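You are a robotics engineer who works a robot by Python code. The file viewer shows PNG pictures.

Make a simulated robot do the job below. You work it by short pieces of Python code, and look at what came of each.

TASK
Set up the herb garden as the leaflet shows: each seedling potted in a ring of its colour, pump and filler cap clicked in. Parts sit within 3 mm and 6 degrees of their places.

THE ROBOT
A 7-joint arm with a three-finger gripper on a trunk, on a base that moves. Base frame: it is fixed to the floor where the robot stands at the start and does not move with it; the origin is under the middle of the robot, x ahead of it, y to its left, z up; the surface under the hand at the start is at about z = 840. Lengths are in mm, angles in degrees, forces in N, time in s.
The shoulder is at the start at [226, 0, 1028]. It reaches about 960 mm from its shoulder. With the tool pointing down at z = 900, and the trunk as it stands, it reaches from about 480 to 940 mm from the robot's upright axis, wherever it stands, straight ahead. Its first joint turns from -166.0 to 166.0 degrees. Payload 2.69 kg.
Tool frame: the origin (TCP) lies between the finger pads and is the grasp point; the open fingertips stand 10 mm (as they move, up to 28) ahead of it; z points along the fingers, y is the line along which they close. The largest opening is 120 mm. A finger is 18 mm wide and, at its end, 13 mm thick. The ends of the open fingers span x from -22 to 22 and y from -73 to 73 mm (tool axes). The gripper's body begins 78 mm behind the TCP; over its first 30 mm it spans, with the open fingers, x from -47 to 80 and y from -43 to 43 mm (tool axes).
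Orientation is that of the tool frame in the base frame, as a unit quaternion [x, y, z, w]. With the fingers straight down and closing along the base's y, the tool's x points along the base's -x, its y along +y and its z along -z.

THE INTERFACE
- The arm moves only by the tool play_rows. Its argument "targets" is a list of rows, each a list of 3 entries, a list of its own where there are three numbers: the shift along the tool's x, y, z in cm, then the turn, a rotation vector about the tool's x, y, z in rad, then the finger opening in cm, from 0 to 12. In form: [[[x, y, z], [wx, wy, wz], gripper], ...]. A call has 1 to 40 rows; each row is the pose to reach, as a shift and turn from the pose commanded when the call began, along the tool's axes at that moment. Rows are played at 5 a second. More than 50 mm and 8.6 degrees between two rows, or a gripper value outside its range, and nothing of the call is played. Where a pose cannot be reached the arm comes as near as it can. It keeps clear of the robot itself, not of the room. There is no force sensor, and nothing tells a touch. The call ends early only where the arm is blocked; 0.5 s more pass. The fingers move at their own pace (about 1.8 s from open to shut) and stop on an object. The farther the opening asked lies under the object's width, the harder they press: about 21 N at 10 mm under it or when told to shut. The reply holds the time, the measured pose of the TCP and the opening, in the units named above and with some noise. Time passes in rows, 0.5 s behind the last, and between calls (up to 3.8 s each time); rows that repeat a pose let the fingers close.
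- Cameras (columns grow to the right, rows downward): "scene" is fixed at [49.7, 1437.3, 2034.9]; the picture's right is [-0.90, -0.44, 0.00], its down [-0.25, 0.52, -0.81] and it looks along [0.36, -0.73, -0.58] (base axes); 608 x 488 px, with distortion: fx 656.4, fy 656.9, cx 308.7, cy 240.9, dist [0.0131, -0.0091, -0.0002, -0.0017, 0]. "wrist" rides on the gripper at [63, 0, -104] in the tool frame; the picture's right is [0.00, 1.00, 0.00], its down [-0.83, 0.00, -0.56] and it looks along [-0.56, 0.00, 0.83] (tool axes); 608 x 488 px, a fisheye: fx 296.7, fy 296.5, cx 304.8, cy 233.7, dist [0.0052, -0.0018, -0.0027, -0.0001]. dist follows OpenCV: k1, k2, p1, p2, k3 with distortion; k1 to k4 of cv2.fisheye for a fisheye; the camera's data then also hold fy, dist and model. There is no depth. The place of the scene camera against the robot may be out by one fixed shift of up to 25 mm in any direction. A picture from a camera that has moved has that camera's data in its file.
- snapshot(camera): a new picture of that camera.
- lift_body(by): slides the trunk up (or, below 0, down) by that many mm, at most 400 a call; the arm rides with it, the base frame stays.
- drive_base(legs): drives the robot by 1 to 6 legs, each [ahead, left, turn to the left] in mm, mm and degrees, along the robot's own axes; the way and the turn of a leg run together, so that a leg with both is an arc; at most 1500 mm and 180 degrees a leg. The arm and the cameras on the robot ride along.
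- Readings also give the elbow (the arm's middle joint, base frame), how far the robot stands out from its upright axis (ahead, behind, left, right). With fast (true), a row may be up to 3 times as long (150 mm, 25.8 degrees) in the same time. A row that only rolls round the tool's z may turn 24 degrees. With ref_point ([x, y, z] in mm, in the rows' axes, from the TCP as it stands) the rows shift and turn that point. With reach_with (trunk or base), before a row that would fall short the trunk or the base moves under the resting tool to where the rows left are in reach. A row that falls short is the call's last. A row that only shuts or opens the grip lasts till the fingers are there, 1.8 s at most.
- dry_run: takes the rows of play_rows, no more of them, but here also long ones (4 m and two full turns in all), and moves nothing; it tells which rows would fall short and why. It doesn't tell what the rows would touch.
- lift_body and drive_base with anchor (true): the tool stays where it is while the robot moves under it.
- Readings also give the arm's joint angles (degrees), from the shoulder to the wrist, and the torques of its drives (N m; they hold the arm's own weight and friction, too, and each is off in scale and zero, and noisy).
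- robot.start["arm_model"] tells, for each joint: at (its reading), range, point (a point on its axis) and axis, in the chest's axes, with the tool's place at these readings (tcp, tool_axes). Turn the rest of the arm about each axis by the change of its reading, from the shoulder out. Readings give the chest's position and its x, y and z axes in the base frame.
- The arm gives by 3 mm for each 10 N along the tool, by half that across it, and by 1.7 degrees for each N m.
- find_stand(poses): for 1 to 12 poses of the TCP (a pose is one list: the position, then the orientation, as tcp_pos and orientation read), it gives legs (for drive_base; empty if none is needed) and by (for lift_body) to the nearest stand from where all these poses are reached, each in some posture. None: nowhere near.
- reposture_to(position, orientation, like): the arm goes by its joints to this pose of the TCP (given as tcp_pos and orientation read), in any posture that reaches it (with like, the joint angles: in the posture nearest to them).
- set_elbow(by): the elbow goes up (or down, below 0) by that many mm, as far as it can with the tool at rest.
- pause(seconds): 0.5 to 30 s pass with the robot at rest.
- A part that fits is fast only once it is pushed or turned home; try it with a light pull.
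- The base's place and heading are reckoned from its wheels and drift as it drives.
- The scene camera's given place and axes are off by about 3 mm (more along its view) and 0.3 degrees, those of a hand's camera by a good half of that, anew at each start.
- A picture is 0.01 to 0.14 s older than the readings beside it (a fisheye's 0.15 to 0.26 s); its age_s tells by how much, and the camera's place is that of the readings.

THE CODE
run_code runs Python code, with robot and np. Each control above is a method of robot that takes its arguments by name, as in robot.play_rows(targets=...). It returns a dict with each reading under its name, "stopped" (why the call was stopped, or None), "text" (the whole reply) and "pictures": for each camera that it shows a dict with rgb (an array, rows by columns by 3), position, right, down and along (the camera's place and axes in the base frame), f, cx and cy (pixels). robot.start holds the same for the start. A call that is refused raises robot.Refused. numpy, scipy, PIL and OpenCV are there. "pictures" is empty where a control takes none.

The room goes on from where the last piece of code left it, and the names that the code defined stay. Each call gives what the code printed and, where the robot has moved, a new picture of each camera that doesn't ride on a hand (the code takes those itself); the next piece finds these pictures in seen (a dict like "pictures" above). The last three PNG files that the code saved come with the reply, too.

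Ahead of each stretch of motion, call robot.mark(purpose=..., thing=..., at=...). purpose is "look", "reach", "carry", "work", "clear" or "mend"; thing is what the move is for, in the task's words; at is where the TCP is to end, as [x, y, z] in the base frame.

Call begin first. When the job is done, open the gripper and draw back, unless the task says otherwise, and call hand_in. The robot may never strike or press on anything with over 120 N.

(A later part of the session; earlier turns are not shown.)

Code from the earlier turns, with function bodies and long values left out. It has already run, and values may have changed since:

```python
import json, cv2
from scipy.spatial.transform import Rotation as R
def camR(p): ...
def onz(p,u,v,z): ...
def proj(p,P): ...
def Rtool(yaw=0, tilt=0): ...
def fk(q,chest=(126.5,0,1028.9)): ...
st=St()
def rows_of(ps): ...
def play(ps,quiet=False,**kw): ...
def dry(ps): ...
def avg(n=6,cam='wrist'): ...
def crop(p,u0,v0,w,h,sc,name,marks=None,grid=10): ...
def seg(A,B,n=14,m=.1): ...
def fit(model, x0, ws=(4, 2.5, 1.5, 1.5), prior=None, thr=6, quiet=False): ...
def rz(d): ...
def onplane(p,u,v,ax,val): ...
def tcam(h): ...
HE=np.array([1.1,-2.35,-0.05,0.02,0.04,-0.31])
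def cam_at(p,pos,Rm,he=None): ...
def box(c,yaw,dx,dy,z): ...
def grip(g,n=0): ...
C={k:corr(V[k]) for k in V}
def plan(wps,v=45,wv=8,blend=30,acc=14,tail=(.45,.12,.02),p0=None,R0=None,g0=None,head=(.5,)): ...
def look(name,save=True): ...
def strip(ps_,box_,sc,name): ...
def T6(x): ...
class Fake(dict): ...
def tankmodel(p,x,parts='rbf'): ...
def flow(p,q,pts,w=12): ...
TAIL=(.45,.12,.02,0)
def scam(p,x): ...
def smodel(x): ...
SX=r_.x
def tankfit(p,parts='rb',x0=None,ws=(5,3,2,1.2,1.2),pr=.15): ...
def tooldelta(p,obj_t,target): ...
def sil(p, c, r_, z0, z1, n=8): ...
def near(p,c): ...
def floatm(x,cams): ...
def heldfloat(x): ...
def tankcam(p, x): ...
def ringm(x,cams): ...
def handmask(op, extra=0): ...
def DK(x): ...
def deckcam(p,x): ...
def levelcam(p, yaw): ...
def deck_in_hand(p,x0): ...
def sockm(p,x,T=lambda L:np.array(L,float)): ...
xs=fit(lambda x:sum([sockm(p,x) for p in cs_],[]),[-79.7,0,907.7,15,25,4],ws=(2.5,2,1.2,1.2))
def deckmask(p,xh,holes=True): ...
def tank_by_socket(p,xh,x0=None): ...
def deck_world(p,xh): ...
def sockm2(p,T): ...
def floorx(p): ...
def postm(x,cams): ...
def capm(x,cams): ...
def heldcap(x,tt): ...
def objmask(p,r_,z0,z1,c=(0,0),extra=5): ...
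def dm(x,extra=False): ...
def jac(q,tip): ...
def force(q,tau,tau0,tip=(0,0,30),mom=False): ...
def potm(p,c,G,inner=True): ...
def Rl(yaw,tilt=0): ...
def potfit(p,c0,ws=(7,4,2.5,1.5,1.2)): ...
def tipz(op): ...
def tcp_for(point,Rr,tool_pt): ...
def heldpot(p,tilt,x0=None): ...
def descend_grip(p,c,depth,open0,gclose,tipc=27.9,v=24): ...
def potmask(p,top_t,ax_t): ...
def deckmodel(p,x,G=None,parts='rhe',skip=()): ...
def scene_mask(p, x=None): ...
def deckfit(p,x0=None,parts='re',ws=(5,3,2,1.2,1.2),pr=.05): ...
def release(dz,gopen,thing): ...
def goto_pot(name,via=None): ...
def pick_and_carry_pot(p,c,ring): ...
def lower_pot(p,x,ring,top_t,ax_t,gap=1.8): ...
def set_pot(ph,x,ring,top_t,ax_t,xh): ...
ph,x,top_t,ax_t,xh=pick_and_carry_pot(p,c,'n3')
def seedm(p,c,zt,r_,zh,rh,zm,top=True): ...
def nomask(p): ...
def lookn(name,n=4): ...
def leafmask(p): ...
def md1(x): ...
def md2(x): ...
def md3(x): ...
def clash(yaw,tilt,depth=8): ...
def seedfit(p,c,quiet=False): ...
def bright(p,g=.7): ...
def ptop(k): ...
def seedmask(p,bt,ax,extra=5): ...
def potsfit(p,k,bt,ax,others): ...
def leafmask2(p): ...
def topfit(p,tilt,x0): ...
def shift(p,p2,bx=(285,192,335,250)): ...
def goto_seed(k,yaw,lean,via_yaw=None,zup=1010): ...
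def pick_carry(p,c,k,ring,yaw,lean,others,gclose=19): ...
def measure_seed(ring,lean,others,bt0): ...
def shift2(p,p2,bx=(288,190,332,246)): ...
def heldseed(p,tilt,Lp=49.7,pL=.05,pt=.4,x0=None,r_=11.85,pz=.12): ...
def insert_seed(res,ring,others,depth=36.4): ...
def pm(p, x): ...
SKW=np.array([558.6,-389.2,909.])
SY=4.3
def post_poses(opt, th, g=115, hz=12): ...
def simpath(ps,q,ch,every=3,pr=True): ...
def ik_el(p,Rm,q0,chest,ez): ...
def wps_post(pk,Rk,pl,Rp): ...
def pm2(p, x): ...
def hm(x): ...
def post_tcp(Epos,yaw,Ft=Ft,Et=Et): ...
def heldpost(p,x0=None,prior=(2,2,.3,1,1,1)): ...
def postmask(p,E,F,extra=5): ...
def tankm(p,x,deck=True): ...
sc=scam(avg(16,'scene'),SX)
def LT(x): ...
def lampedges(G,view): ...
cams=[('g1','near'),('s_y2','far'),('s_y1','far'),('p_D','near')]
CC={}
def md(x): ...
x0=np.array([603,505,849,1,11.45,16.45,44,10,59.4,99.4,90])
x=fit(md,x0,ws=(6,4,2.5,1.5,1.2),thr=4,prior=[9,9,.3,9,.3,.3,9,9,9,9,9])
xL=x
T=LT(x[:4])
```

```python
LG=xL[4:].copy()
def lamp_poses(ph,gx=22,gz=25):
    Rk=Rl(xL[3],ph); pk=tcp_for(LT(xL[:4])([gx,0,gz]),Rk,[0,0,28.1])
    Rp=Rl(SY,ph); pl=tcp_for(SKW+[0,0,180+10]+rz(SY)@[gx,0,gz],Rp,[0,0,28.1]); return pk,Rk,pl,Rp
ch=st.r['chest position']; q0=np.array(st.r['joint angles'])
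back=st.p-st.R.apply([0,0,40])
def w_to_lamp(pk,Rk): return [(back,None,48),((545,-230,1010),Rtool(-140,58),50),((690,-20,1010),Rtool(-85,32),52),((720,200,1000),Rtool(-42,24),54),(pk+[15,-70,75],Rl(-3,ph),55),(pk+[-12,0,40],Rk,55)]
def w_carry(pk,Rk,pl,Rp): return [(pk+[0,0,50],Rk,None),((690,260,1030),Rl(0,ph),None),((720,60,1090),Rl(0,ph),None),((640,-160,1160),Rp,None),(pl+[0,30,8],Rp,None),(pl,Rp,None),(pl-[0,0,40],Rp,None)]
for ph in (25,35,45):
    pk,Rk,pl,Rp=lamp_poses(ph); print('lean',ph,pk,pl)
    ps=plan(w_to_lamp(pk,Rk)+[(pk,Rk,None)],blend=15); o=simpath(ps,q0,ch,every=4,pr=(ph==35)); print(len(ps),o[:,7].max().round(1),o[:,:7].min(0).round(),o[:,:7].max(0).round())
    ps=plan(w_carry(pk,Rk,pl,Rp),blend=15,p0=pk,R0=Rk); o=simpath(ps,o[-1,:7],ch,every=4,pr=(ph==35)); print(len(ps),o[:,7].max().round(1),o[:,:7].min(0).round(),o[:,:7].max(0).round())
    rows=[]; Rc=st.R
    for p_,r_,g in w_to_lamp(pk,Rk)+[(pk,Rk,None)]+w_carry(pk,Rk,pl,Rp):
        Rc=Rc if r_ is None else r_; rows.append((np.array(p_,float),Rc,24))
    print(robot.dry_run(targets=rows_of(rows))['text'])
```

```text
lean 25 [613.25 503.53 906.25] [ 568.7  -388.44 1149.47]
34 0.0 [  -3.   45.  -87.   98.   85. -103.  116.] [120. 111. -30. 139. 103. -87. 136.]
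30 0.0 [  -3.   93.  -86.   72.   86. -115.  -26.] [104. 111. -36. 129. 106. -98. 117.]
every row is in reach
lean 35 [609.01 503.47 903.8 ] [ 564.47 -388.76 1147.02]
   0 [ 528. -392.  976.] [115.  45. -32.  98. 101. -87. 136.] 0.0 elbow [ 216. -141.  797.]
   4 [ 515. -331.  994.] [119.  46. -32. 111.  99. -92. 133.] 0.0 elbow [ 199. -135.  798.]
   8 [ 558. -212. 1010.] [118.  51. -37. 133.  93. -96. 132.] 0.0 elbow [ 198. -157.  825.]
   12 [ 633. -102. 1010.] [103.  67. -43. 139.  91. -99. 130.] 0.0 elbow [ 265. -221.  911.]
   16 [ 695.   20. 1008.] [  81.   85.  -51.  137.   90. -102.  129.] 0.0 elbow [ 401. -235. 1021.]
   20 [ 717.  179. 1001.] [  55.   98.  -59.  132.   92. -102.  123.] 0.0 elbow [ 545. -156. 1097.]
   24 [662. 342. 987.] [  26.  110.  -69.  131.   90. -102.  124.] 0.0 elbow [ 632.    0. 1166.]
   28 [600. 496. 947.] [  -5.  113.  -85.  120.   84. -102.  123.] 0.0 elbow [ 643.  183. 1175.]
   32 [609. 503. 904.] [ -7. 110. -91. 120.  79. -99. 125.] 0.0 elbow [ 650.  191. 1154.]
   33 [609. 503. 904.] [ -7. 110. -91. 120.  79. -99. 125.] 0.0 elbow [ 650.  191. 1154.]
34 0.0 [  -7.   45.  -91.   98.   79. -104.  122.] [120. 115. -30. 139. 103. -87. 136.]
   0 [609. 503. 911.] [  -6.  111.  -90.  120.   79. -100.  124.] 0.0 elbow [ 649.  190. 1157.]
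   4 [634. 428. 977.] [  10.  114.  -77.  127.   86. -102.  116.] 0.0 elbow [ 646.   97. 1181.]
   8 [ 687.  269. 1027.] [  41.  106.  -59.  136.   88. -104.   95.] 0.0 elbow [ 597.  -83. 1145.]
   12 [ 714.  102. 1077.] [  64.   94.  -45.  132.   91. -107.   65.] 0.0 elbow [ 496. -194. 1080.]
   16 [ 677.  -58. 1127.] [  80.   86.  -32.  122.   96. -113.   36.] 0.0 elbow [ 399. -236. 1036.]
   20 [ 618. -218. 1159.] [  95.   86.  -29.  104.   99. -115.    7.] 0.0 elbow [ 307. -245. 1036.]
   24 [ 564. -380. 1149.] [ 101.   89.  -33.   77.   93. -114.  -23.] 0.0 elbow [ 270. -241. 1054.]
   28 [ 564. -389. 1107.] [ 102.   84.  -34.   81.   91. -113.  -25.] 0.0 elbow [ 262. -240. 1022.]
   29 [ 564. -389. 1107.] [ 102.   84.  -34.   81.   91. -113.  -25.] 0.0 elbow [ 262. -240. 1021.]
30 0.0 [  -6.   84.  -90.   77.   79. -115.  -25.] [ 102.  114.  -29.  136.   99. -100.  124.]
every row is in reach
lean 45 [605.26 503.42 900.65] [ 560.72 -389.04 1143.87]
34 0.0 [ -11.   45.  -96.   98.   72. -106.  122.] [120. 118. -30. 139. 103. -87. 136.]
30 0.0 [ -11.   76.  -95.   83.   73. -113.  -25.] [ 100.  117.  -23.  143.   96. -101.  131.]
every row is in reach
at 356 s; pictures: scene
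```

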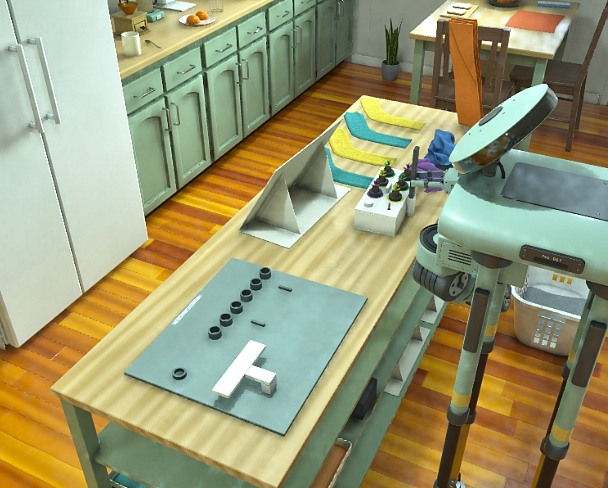

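```python
ph=30; pk,Rk,pl,Rp=lamp_poses(ph,8,24); print(pk,pl)
wl=[(back,None,48),((548,-230,1015),Rtool(-140,56),50),((690,-20,1015),Rtool(-85,30),52),((720,200,1005),Rtool(-42,22),54),(pk+[18,-70,78],Rl(-3,ph),55),(pk+[-14,0,40],Rk,55)]
ps=plan(wl,blend=16,tail=TAIL,g0=46); print(len(ps))
q=q0.copy()
for i,(p_,r_,g) in enumerate(ps):
    if i%2: continue
    el=fk(q,ch)[2][3][2]
    q,e=ik_el(p_,r_.as_matrix(),q,ch,el-60); E=fk(q,ch)[2][3]
    print(i,p_.round(),q.round(),round(e,1),E.round(),'clear',np.hypot(max(460-E[0],0),max(E[2]-843,0)).round())
PS=ps
```

```text
[597.08 503.31 904.12] [ 552.57 -389.65 1147.34]
34
0 [ 528. -392.  976.] [  92.   41.   -0.   98.   87. -103.  137.] 0.1 [ 309. -144.  779.] clear 151.0
2 [ 499. -388.  984.] [  95.   42.    0.   98.   89. -106.  137.] 0.1 [ 294. -148.  784.] clear 166.0
4 [ 516. -331.  996.] [  93.   41.    0.  111.   86. -112.  135.] 0.1 [ 306. -145.  780.] clear 154.0
6 [ 535. -271. 1007.] [  93.   42.   -5.  122.   84. -115.  133.] 0.2 [ 308. -149.  784.] clear 152.0
8 [ 560. -213. 1015.] [  96.   46.  -15.  132.   85. -115.  133.] 0.2 [ 298. -164.  802.] clear 162.0
10 [ 597. -157. 1015.] [  94.   52.  -24.  135.   86. -115.  131.] 0.3 [ 313. -186.  831.] clear 147.0
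12 [ 635. -102. 1015.] [  89.   60.  -31.  137.   86. -115.  131.] 0.4 [ 344. -209.  875.] clear 120.0
14 [ 672.  -46. 1015.] [  81.   70.  -39.  136.   86. -115.  130.] 0.5 [ 394. -223.  930.] clear 109.0
16 [ 696.   23. 1013.] [  72.   78.  -45.  135.   87. -115.  129.] 0.4 [ 455. -214.  976.] clear 133.0
18 [ 707.  103. 1009.] [  60.   83.  -49.  134.   89. -115.  127.] 0.4 [ 522. -182. 1010.] clear 167.0
20 [ 718.  183. 1006.] [  47.   88.  -54.  130.   89. -115.  122.] 0.3 [ 586. -127. 1040.] clear 197.0
22 [691. 265. 999.] [  35.   93.  -58.  131.   89. -115.  123.] 0.3 [ 631.  -61. 1069.] clear 226.0
24 [654. 346. 991.] [  20.   99.  -64.  130.   88. -115.  123.] 0.3 [ 661.   24. 1098.] clear 255.0
26 [618. 428. 982.] [   5.  103.  -70.  124.   86. -115.  120.] 0.3 [ 669.  120. 1119.] clear 276.0
28 [591. 485. 954.] [  -6.  100.  -75.  120.   81. -115.  121.] 0.1 [ 667.  185. 1100.] clear 257.0
30 [584. 502. 945.] [  -8.   99.  -76.  119.   79. -115.  121.] 0.2 [ 664.  203. 1092.] clear 249.0
32 [583. 503. 944.] [  -9.   99.  -76.  119.   79. -115.  121.] 0.2 [ 664.  205. 1092.] clear 249.0
at 356 s; pictures: none, as the robot has not moved
```

```python
robot.mark(purpose='clear',thing='lamp post',at=[float(a) for a in back])
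r=play([(st.p+[0,0,.8],st.R,24),(st.p+[0,0,.8],st.R,46)],quiet=True); print(r['opening'])
robot.mark(purpose='reach',thing='lamp',at=[float(a) for a in pk])
ps=plan(wl,blend=16,tail=TAIL); t=dry(ps); print(t)
if 'every row' in t:
    r=play(ps); print(r['elbow']); p=look('la1')
```

```text
46.1
every row is in reach
t 363.2 tcp [581.7, 504.0, 943.3] err [-1.38  0.69 -0.82] rot [-0.26 -0.02 -0.24] open 54.1 stopped None
  q [-6.5, 113.7, -84.8, 118.5, 88.4, -100.3, 123.2] tau [1.08, 14.34, 10.46, -0.08, -0.6, -0.35, 0.02] base [90.9, 120.1, 0.2] chest [218.9, 117.0, 1028.9]
[641.3, 187.9, 1175.2]
la1 snap-cmd [-0.86  0.36 -0.73] [-0.2   0.04 -0.32]
at 363 s; pictures: scene, v.png
```

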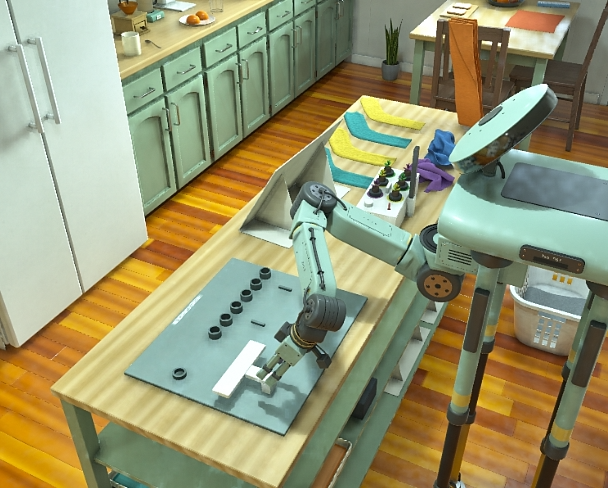

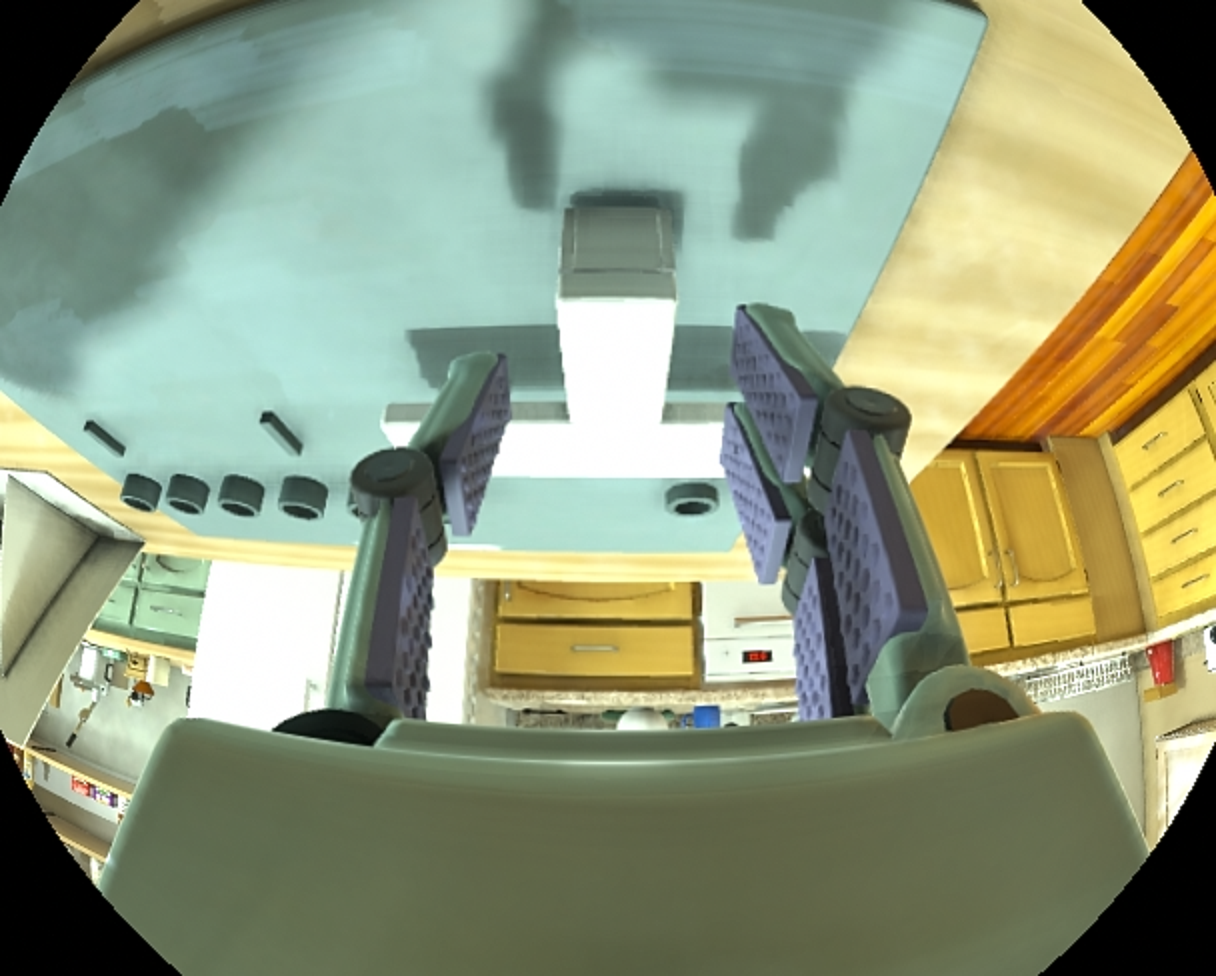

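```python
p=C['la1']; p['mask']=handmask(p['open'],0)
def lampnear(p,T,G,bar=True):
    a,b,H,t,x0,x1,hl=G
    E=[([-a,-b,H],[x0,-b,H]),([-a,b,H],[x0,b,H]),([-a,-b,H],[-a,b,H]),([-a,-b,0],[-a,b,0]),([-a,b,0],[-a,b,H]),([-a,-b,0],[-a,-b,H])]
    if bar: E+=[([x1,-hl,H],[x1,hl,H]),([x0,b+2,H],[x0,hl,H]),([x0,-b-2,H],[x0,-hl,H]),([x0,-hl,H],[x1,-hl,H]),([x0,hl,H],[x1,hl,H])]
    return [(p,T(seg(A,B,18,.08))) for A,B in E]
x=fit(lambda x:lampnear(p,LT(x[:4]),x[4:]),xL,ws=(4,2.5,1.5,1.2),thr=4,prior=[9,9,2,9,.001,.05,1,.01,1,1,1]); print(x); xL1=x
crop(p,265,85,90,80,11,'a',marks=[m[1] for m in lampnear(p,LT(x[:4]),x[4:])])
crop(p,265,85,90,80,11,'b')
crop(p,180,140,200,110,6,'c',marks=[m[1] for m in lampnear(p,LT(x[:4]),x[4:])])
```

```text
n 136 med 0.23 rms 0.39
[605.41 503.39 852.31   0.44  11.66  16.49  39.46   8.83  54.03 101.61  90.52]
at 363 s; pictures: a.png, b.png, c.png
```

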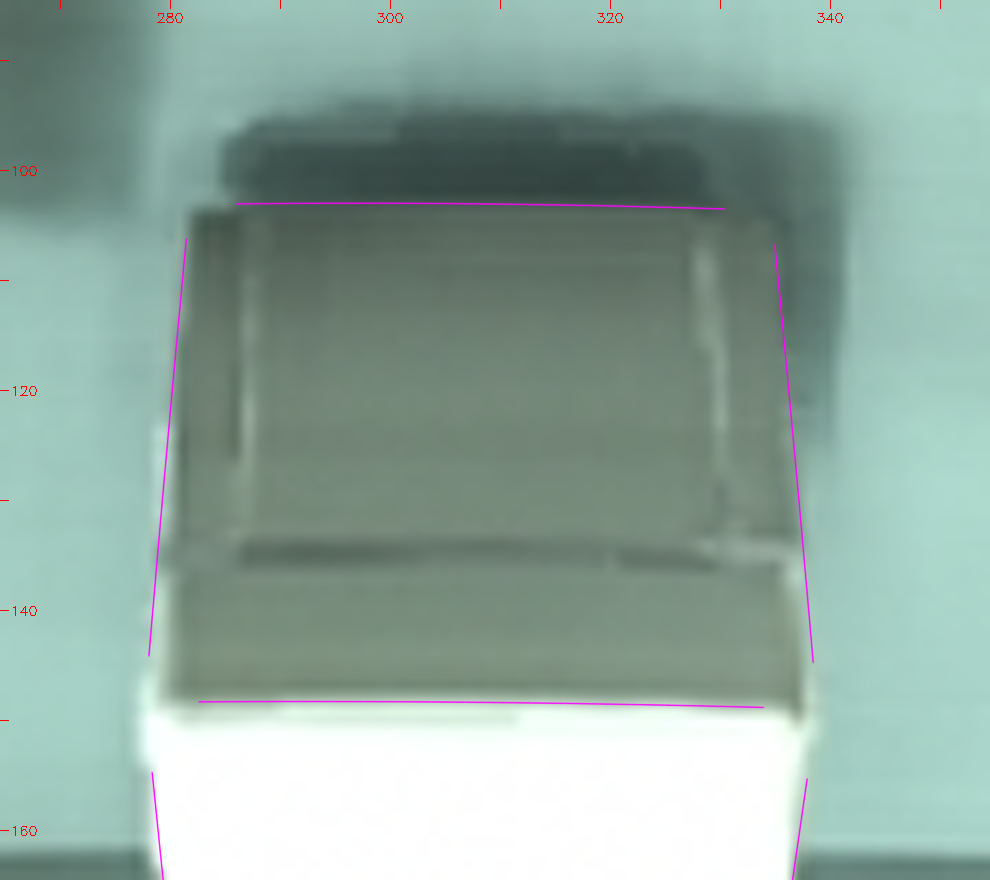

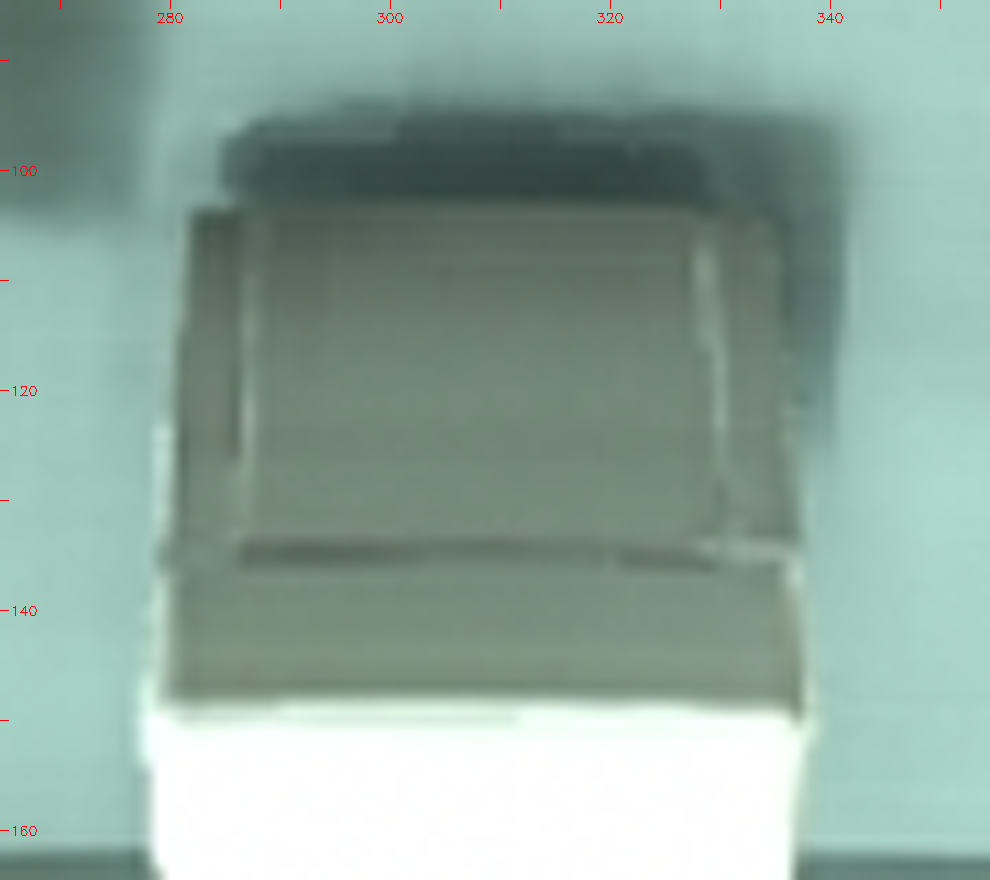

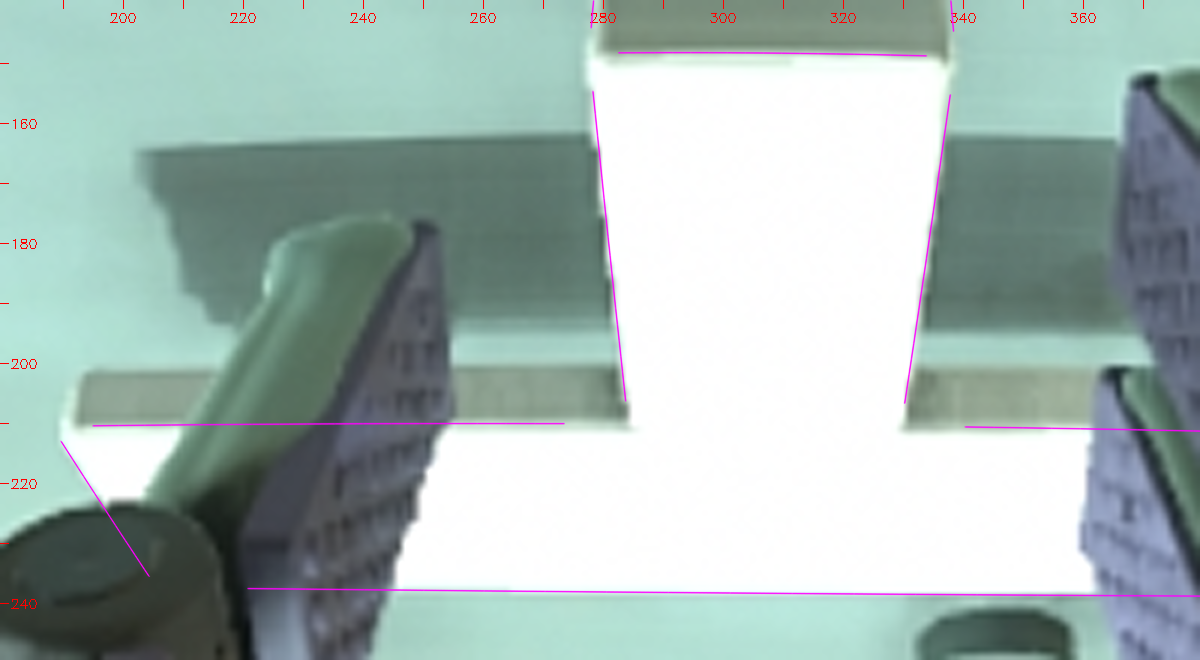

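```python
x0=xL.copy(); x0[4:]=[11,16,38,8.5,54,100,89]
x=fit(lambda x:lampnear(p,LT(x[:4]),x[4:]),x0,ws=(4,2.5,1.5,1.2),thr=4,prior=[9,9,2,9,.001,.001,1,.01,1,1,1]); print(x); xL1=x
tgt=st.p+tooldelta(p,[0,0,28.1],LT(x[:4])([8,0,24])); print(tgt-st.p)
ps=plan([(tgt+[-7,0,18],None,50),(tgt,None,45)],v=20,acc=9,blend=6,tail=(.4,.1)); play(ps,quiet=True)
r=grip(16,2)
p=look('la2')
```

```text
n 137 med 0.21 rms 0.39
[601.37 503.32 856.54   0.44  11.    16.    38.34   8.5   52.86  99.16  88.  ]
[ 13.11  -0.31 -38.51]
t 366.2 tcp [596.1, 504.8, 905.3] err [-0.09  1.8  -0.31] rot [-0.04  0.09 -0.18] open 32.7 stopped None
  q [-5.8, 111.3, -89.3, 119.4, 84.1, -97.1, 123.6] tau [0.61, 15.18, 10.27, 0.19, -0.54, -0.38, 0.03] base [90.9, 120.1, 0.2] chest [219.3, 117.9, 1028.1]
la2 snap-cmd [-1.57 -0.39  0.19] [-0.15  0.14 -0.11]
at 366 s; pictures: scene, v.png
```

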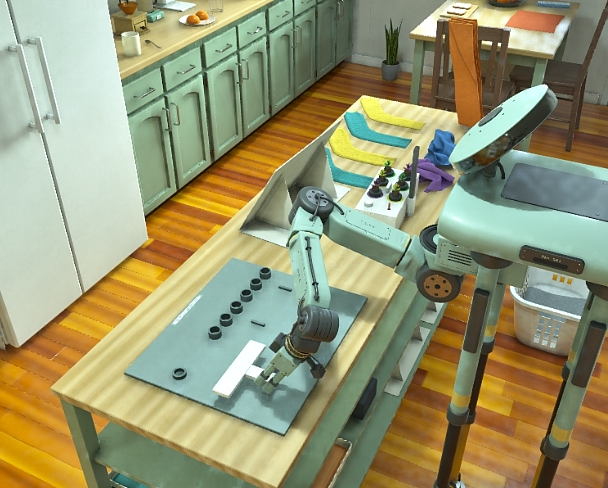

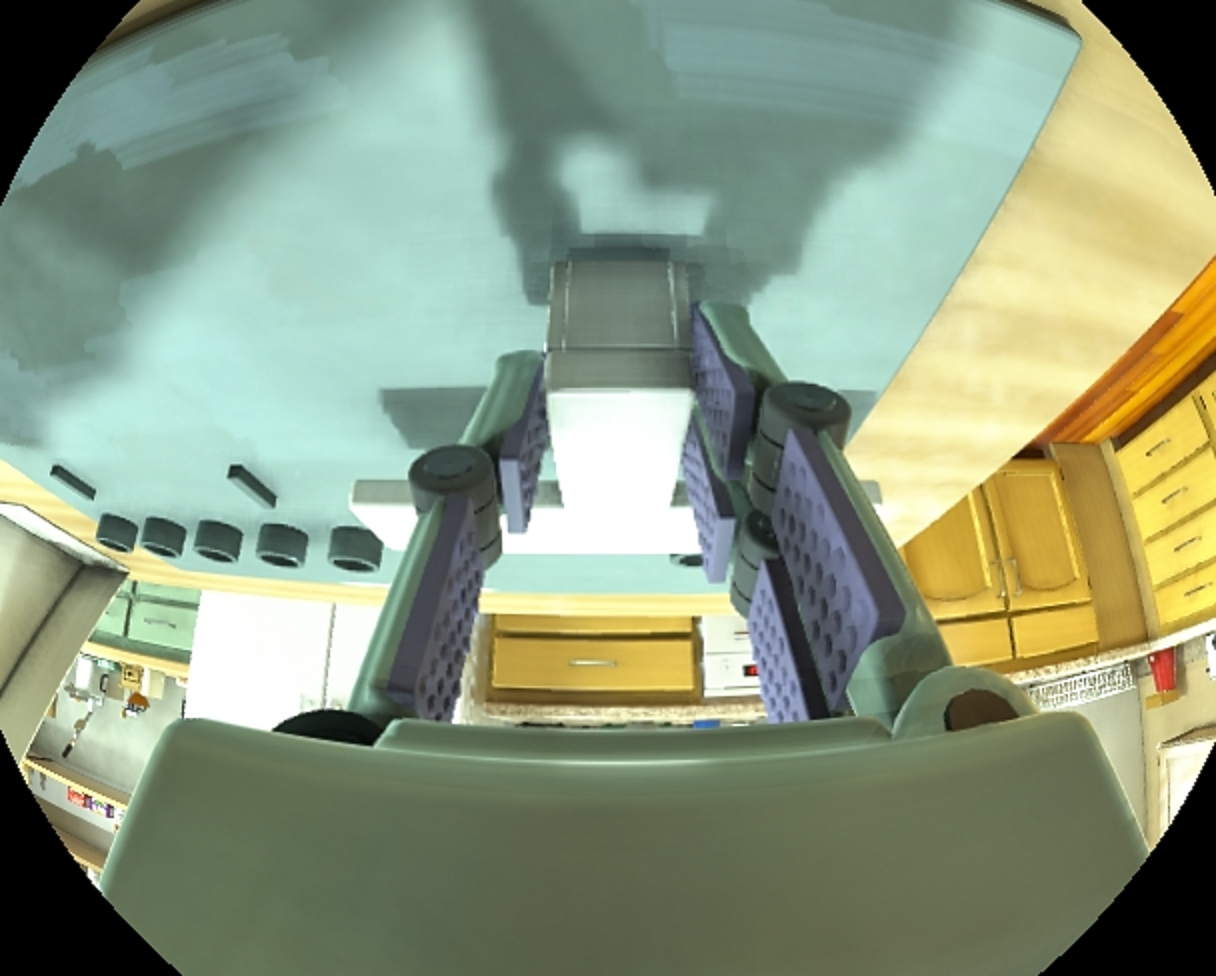

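```python
p=C['la2']; p['mask']=handmask(p['open'],-3)
def lampnear2(p,T,G):
    a,b,H,t,x0,x1,hl=G
    E=[([-a,-b,H],[-a,b,H]),([-a,-b,0],[-a,b,0]),([-a,b,0],[-a,b,H]),([-a,-b,0],[-a,-b,H]),([x1,-hl,H],[x1,hl,H]),([x0,b+2,H],[x0,hl,H]),([x0,-b-2,H],[x0,-hl,H]),([x0,-hl,H],[x1,-hl,H]),([x0,-hl,H-t],[x0,-b-2,H-t]),([x0,hl,H-t],[x0,b+2,H-t]),([x0-25,-b,H],[x0,-b,H]),([x0-25,b,H],[x0,b,H])]
    return [(p,T(seg(A,B,24 if np.linalg.norm(np.subtract(A,B))<60 else 40,.04))) for A,B in E]
x0=xL1.copy(); x0[:4]=[602.5,503,855,.6]; x0[4:]=[11.35,16.35,39,9,54,101,90]
x=fit(lambda x:lampnear2(p,LT(x[:4]),x[4:]),x0,ws=(3,2,1.5,1.2),thr=4,prior=[9,9,2,9,.001,.001,1,1,1,1,1]); print(x); xL2=x
crop(p,160,110,300,180,4,'b',marks=[m[1] for m in lampnear2(p,LT(x[:4]),x[4:])])
tau0=np.array(st.r['joint torques'])
robot.mark(purpose='carry',thing='lamp',at=[float(a) for a in pl-[0,0,40]])
r=play(plan([(st.p+[0,0,55],None,None)],v=16,acc=6,tail=TAIL))
p=look('la3')
```

```text
n 168 med 0.15 rms 0.31
[601.96 502.7  855.99   0.7   11.35  16.35  38.24   8.65  53.91 100.51  89.88]
t 368.3 tcp [595.4, 503.7, 960.3] err [-0.79  0.7  -0.31] rot [ 0.04  0.2  -0.04] open 32.7 stopped None
  q [-4.8, 114.4, -83.2, 116.7, 89.2, -100.3, 119.9] tau [0.65, 15.52, 10.62, -0.91, -0.66, -0.52, -0.04] base [90.9, 120.1, 0.2] chest [218.2, 118.6, 1028.6]
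la3 snap-cmd [-1.85  0.99 -1.62] [ 0.04  0.31 -0.12]
at 368 s; pictures: scene, b.png, v.png
```

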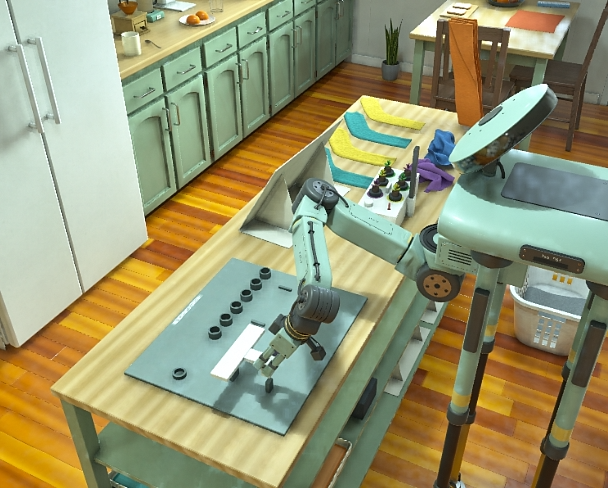

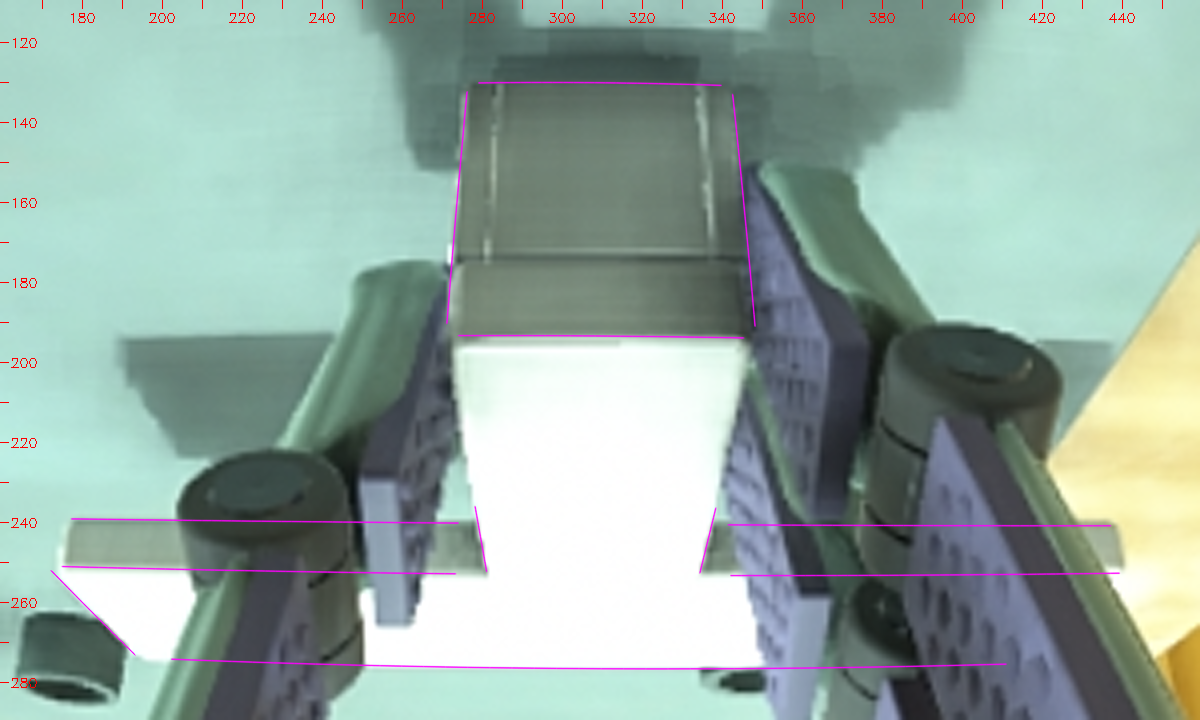

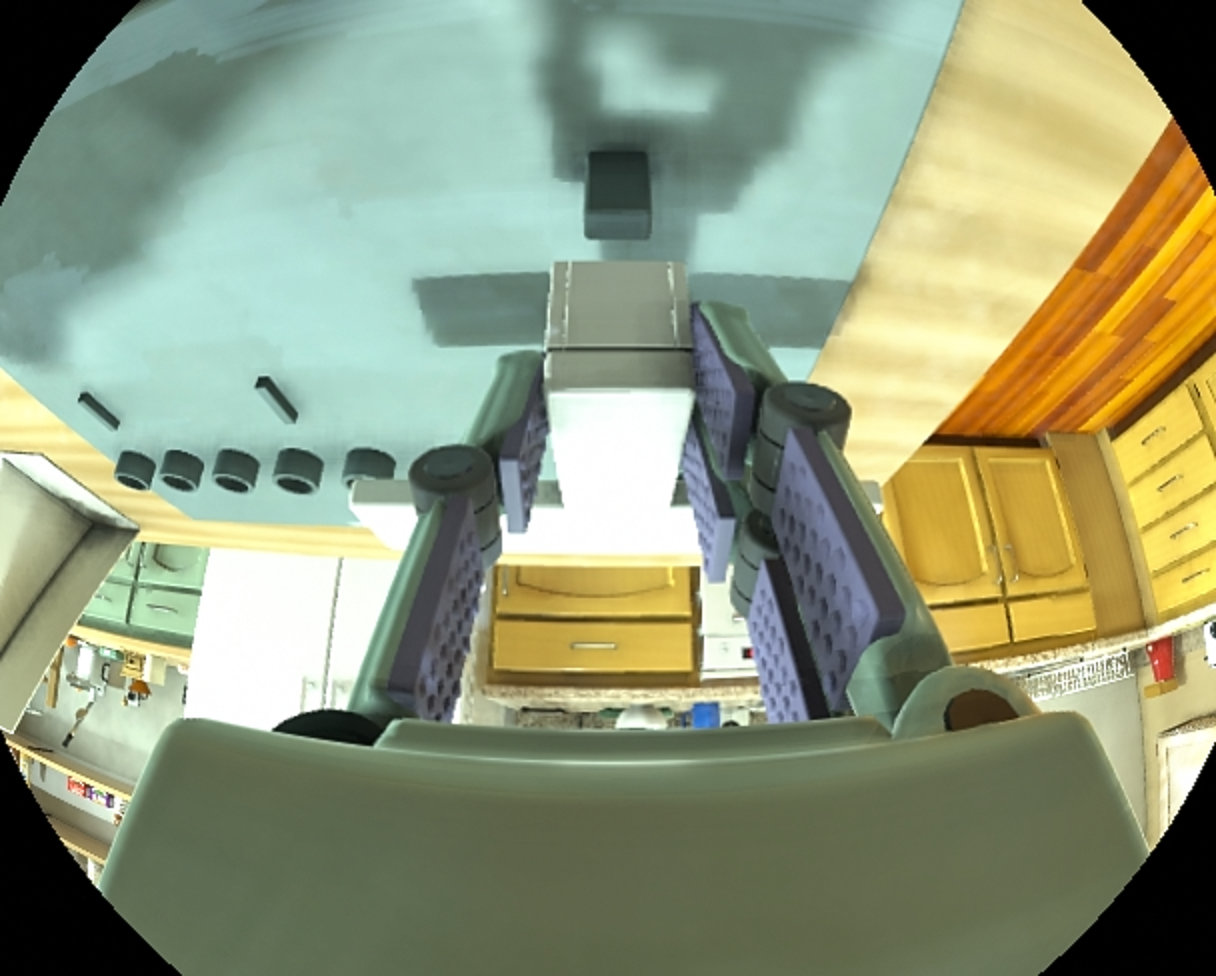

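```python
p=C['la3']; p['mask']=handmask(p['open'],-3)
G2=xL2[4:].copy()
def heldlamp(p):
    q=cam_at(p,np.zeros(3),Rl(0,30).as_matrix()); q['mask']=handmask(p['open'],-3)
    def T(x): 
        Rm=R.from_rotvec(np.radians(x[3:6])).as_matrix(); return lambda L:np.array(L,float)@Rm.T+x[:3]
    x=fit(lambda x:lampnear2(q,T(x),G2),[7.3,0,-49.8,0,0,0],ws=(3,2,1.5,1.2),thr=4); return x,q,T(x)
print(heldlamp(C['la2'])[0]); print(heldlamp(C['la3'])[0])
def pegm(p,x,L=30):
    T=LT(x[:4]); E=[([-7,-12,-3],[-7,-12,-L]),([-7,12,-3],[-7,12,-L]),([7,-12,-x[5]],[7,12,-x[5]]),([-7,-12,-x[5]],[7,-12,-x[5]]),([-7,12,-x[5]],[7,12,-x[5]]),([-7,-12,-x[5]],[-7,12,-x[5]])]
    if x[4]>0: E.append(([-7,-12,-x[4]],[-7,12,-x[4]]))
    return [(p,T(seg(A,B,14,.12))) for A,B in E]
x=fit(lambda x:pegm(p,x),[602,503,885,.7,36,0],ws=(3,2,1.5,1.2),thr=3,prior=[9,9,9,.3,9,.001]); print(x)
crop(bright(p),280,65,60,75,14,'a',marks=[m[1] for m in pegm(p,x)])
crop(bright(p),280,65,60,75,14,'b')
```

```text
n 157 med 0.15 rms 0.32
[  7.52   0.13 -49.84   0.12  -0.16   0.02]
   n 153 med 0.15 rms 0.3
[  7.1   -0.12 -49.56   0.4   -0.15   0.5 ]
Traceback (most recent call last):
  File "code170", line 13, in <module>
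    x=fit(lambda x:pegm(p,x),[602,503,885,.7,36,0],ws=(3,2,1.5,1.2),thr=3,prior=[9,9,9,.3,9,.001]); print(x)
  File "code17", line 39, in fit
    r=least_squares(f,x,loss='soft_l1',f_scale=.3); x=r.x
ValueError: could not broadcast input array from shape (52,) into shape (65,)
at 368 s; pictures: none, as the robot has not moved
```

```python
crop(bright(p),280,65,60,75,14,'b')
def pegm(p,x,L=30,base=True):
    T=LT(x[:4]); E=[([-7,-12,-4],[-7,-12,-L]),([-7,12,-4],[-7,12,-L]),([7,-12,0],[7,12,0]),([-7,-12,0],[7,-12,0]),([-7,12,0],[7,12,0]),([-7,-12,0],[-7,12,0])]
    if base: E.append(([-7,-12,-x[4]],[-7,12,-x[4]]))
    return [(p,T(seg(A,B,14,.12))) for A,B in E]
print(onz(p,309,76,848.5),onplane(p,309,104,0,595),onplane(p,309,119.5,0,609))
x=fit(lambda x:pegm(p,x),[601,503.5,881,.7,33],ws=(3,2,1.5,1.2),thr=3,prior=[9,9,9,.3,9]); print(x)
crop(bright(p),280,65,60,75,14,'a',marks=[m[1] for m in pegm(p,x)])
```

```text
[597.35 504.48 848.5 ] [595.   504.17 881.96] [609.   504.55 879.76]
   n 67 med 0.16 rms 0.31
[604.11 502.06 877.45   1.29  35.26]
at 368 s; pictures: b.png, a.png
```

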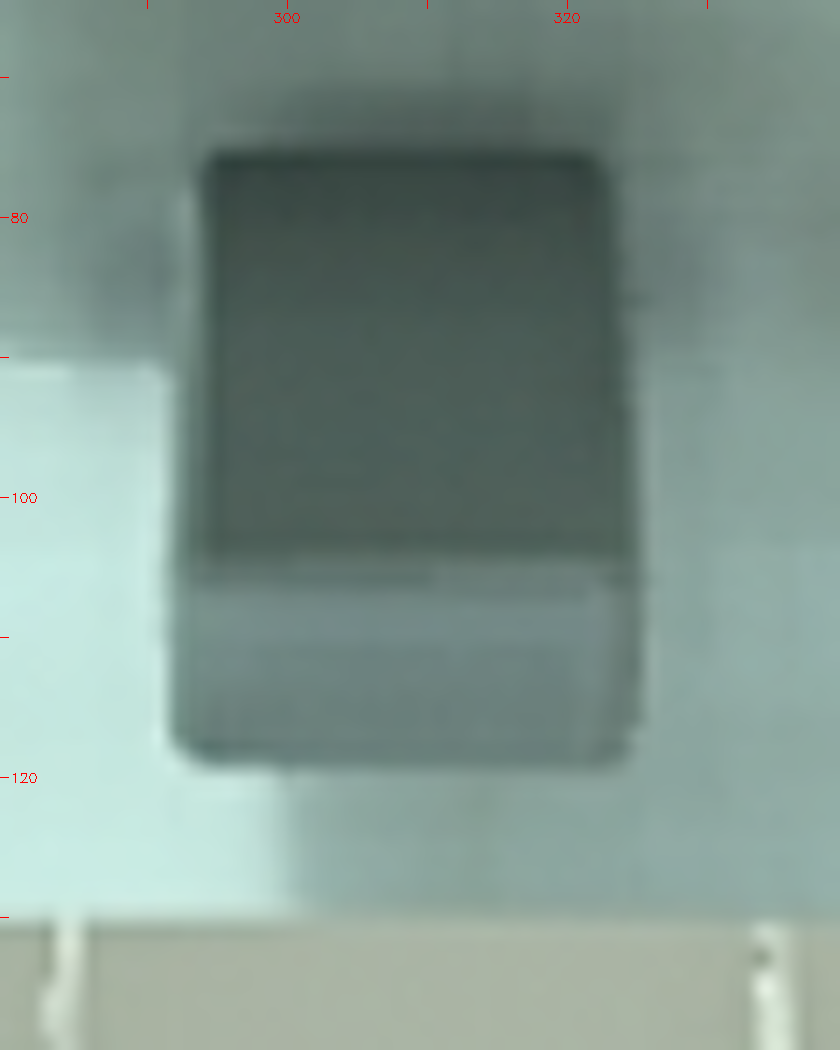

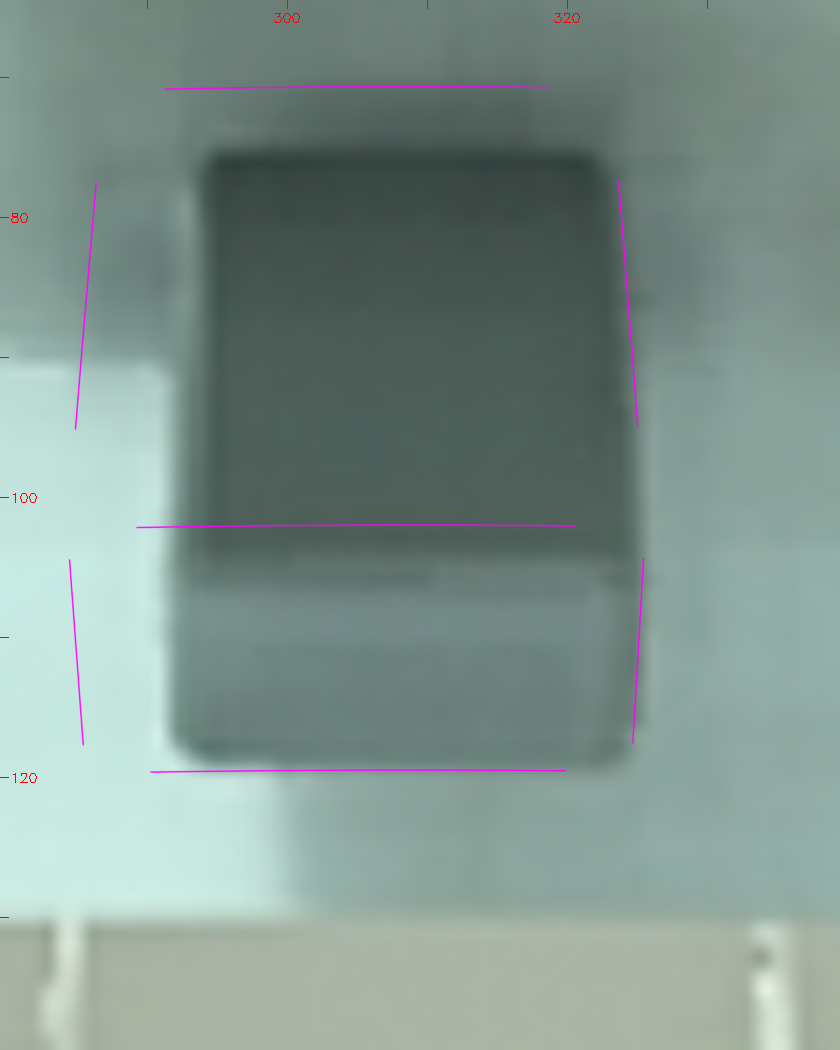

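```python
xh,q,Th=heldlamp(C['la3'])
M=Rl(0,30).inv(); Lt=M.apply(xh[:3]); LR=M*R.from_rotvec(np.radians(xh[3:6]))   # sleeve mouth centre and lamp axes in the tool frame
def lamp_tcp(P,yaw,Lt_=None,LR_=None):
    Rw=R.from_euler('z',yaw,degrees=True)*(LR if LR_ is None else LR_).inv(); return np.array(P)-Rw.apply(Lt if Lt_ is None else Lt_),Rw
pl,Rp=lamp_tcp(SKW+[0,0,180+14],4.25); print(pl)
wp=[((610,480,1000),None,None),((665,280,1055),Rl(1,30),None),((680,80,1110),Rl(2,30),None),((610,-150,1165),Rp,None),(pl+[2,45,10],Rp,None),(pl,Rp,None)]
ps=plan(wp,v=40,acc=11,blend=22,tail=TAIL); print(len(ps))
o=simpath(ps,np.array(st.r['joint angles']),st.r['chest position'],every=4)
for i,(p_,r_,g) in enumerate(ps):
    if i%3==0: print(i,(p_+r_.apply(Lt)).round(),(p_+r_.apply(Lt+LR.apply([100,-90,30]))).round())
t=dry(ps); print(t)
if 'every row' in t:
    r=play(ps); print(r['elbow']); p=look('la4')
```

```text
n 153 med 0.15 rms 0.3
[ 551.61 -389.19 1152.57]
32
   0 [598. 500. 965.] [  -4.  115.  -82.  117.   89. -100.  119.] 0.0 elbow [ 640.  175. 1184.]
   4 [ 626.  422. 1016.] [  12.  115.  -70.  123.   94. -103.  112.] 0.0 elbow [ 638.   84. 1193.]
   8 [ 665.  276. 1056.] [  38.  107.  -53.  131.   97. -108.   94.] 0.0 elbow [ 603.  -67. 1153.]
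   12 [ 677.  125. 1098.] [  58.   96.  -39.  131.  100. -115.   70.] 0.0 elbow [ 523. -172. 1093.]
   16 [ 649.  -23. 1135.] [  80.   92.  -31.  123.  105. -115.   43.] 0.0 elbow [ 398. -232. 1071.]
   20 [ 604. -170. 1165.] [  97.   92.  -31.  108.  106. -115.   15.] 0.0 elbow [ 294. -240. 1070.]
   24 [ 561. -320. 1163.] [ 104.   93.  -36.   86.  101. -115.  -13.] 0.0 elbow [ 250. -233. 1076.]
   28 [ 552. -388. 1153.] [ 103.   95.  -39.   73.   96. -114.  -26.] 0.0 elbow [ 257. -233. 1086.]
   31 [ 552. -389. 1153.] [ 103.   95.  -39.   73.   96. -114.  -26.] 0.0 elbow [ 258. -233. 1086.]
0 [605. 500. 916.] [707. 412. 945.]
3 [623. 459. 956.] [725. 371. 986.]
6 [653. 349. 986.] [ 755.  262. 1016.]
9 [ 675.  238. 1017.] [ 778.  151. 1047.]
12 [ 684.  125. 1048.] [ 787.   39. 1078.]
15 [ 667.   14. 1076.] [ 772.  -71. 1106.]
18 [ 634.  -96. 1102.] [ 739. -179. 1132.]
21 [ 600. -207. 1115.] [ 707. -290. 1145.]
24 [ 568. -320. 1113.] [ 674. -403. 1143.]
27 [ 559. -383. 1104.] [ 665. -465. 1134.]
30 [ 559. -389. 1103.] [ 665. -472. 1133.]
every row is in reach
t 374.8 tcp [551.4, -388.6, 1152.8] err [-0.21  0.59  0.23] rot [-0.18 -0.05 -0.23] open 32.7 stopped None
  q [111.1, 102.6, -52.1, 73.4, 109.9, -103.8, -28.3] tau [0.15, 20.7, 10.14, 2.74, 0.55, 0.81, -0.01] base [90.9, 120.1, 0.2] chest [218.1, 117.3, 1027.7]
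[218.1, -214.8, 1129.2]
la4 snap-cmd [-1.82  0.68 -0.18] [-0.22  0.04 -0.27]
at 375 s; pictures: scene, v.png
```

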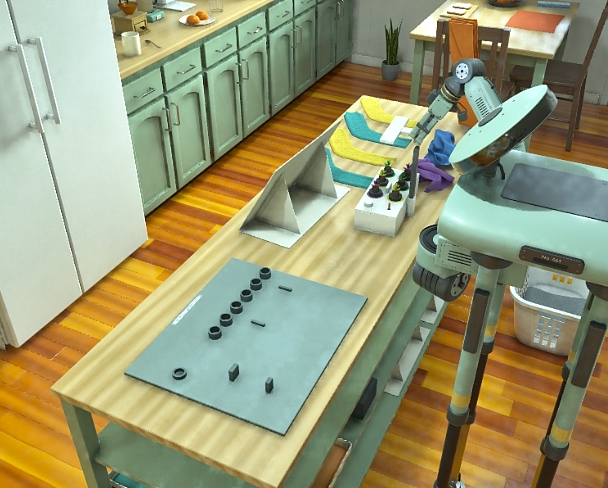

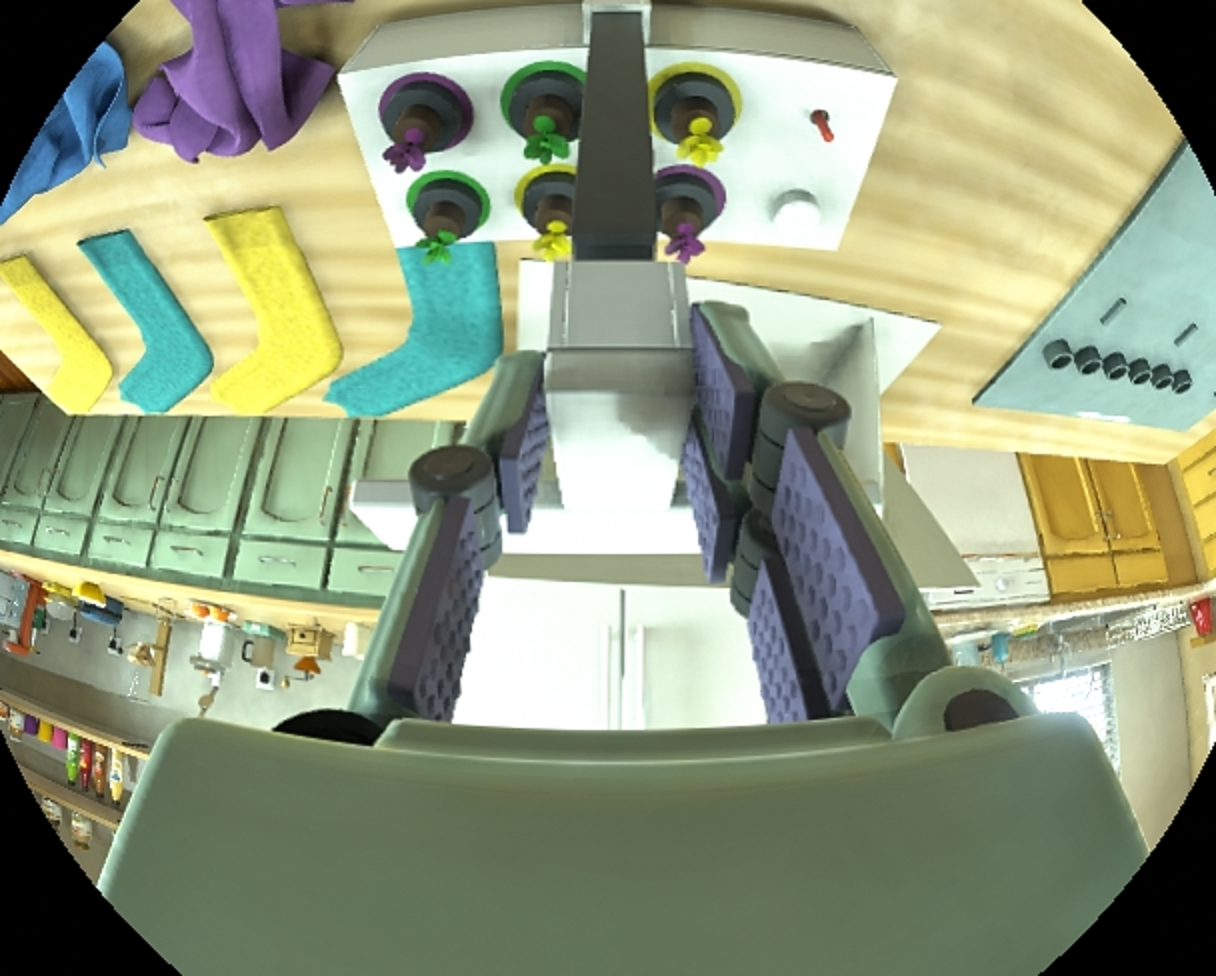

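```python
p=C['la4']
xh,q,Th=heldlamp(p); print(xh)
def lampmask(p,extra=5):
    m=np.zeros((488,608),np.uint8)
    for P in (np.array(box([0,0],0,22.7,32.7,0)+box([21,0],0,66,32.7,38.3)),np.array(box([77,0],0,47,180,29.6)+box([77,0],0,47,180,38.3))):
        cv2.fillConvexPoly(m,cv2.convexHull(np.round(proj(tcam(HE),LR.apply(P)+Lt)).astype(np.int32)),1)
    return cv2.dilate(m,np.ones((extra,extra),np.uint8))>0
pm_=np.zeros((488,608),np.uint8); cv2.fillConvexPoly(pm_,np.array([[291,0],[326,0],[332,135],[283,135]]),1)
p['mask']=handmask(p['open'],-2)|lampmask(p)|(pm_>0)
xd=deckfit(p,np.r_[637,-383.5,4.25,915,0,0],parts='re',pr=.3); print('deck',xd)
Tk=T6([xd[0],xd[1],xd[2],xd[3]-914.6,0,0]); S=Tk(np.array([[xs[0],xs[1],xs[2]]]))[0]; print('socket',S)
p['mask']=handmask(p['open'],-2)|lampmask(p,3)
def postup(p,x,S,yaw):
    # x: top centre x,y,z, base offset x,y
    top=np.array(x[:3]); base=S+[x[3],x[4],0]; u=(top-base)/np.linalg.norm(top-base); n=rz(yaw)@[-1,0,0]; n=n-u*(n@u); w=np.cross(u,n)
    o=[(p,seg(base+7*n+s*12*w+6*u,top+7*n+s*12*w-5*u,50,0)) for s in (-1,1)]
    return o+[(p,seg(top+7*n-10*w-3.3*u,top+7*n+10*w-3.3*u,14,.1))]
for pz in (.3,5):
    x=fit(lambda x:postup(p,x,S,xd[2]),[*(S+[0,0,180]),0,0],ws=(4,2.5,1.5,1.2),thr=2,prior=[9,9,pz,.3,.5]); print(x,x[:3]-S,tooldelta(p,Lt,x[:3]))
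crop(bright(p,.5),275,95,65,50,15,'a',marks=[m[1] for m in postup(p,x,S,xd[2])])
crop(bright(p,.5),275,95,65,50,15,'b')
crop(p,160,0,300,140,4,'c',marks=[m[1] for m in deckmodel(p,xd,parts='re')+postup(p,x,S,xd[2])])
```

```text
n 145 med 0.3 rms 0.43
[  5.97   0.47 -48.34   0.46   0.73  -0.17]
   n 128 med 0.1 rms 0.17
deck [ 636.84 -384.74    3.89  914.44   -0.17    0.03]
socket [ 557.6  -390.16  908.32]
   n 109 med 0.16 rms 0.37
[ 558.97 -389.93 1088.27    0.16   -0.09] [  1.37   0.23 179.94] [  2.22  -1.19 -14.55]
   n 109 med 0.17 rms 0.37
[ 559.14 -389.92 1088.05    0.13   -0.09] [  1.55   0.25 179.73] [  2.4   -1.17 -14.76]
at 375 s; pictures: a.png, b.png, c.png
```

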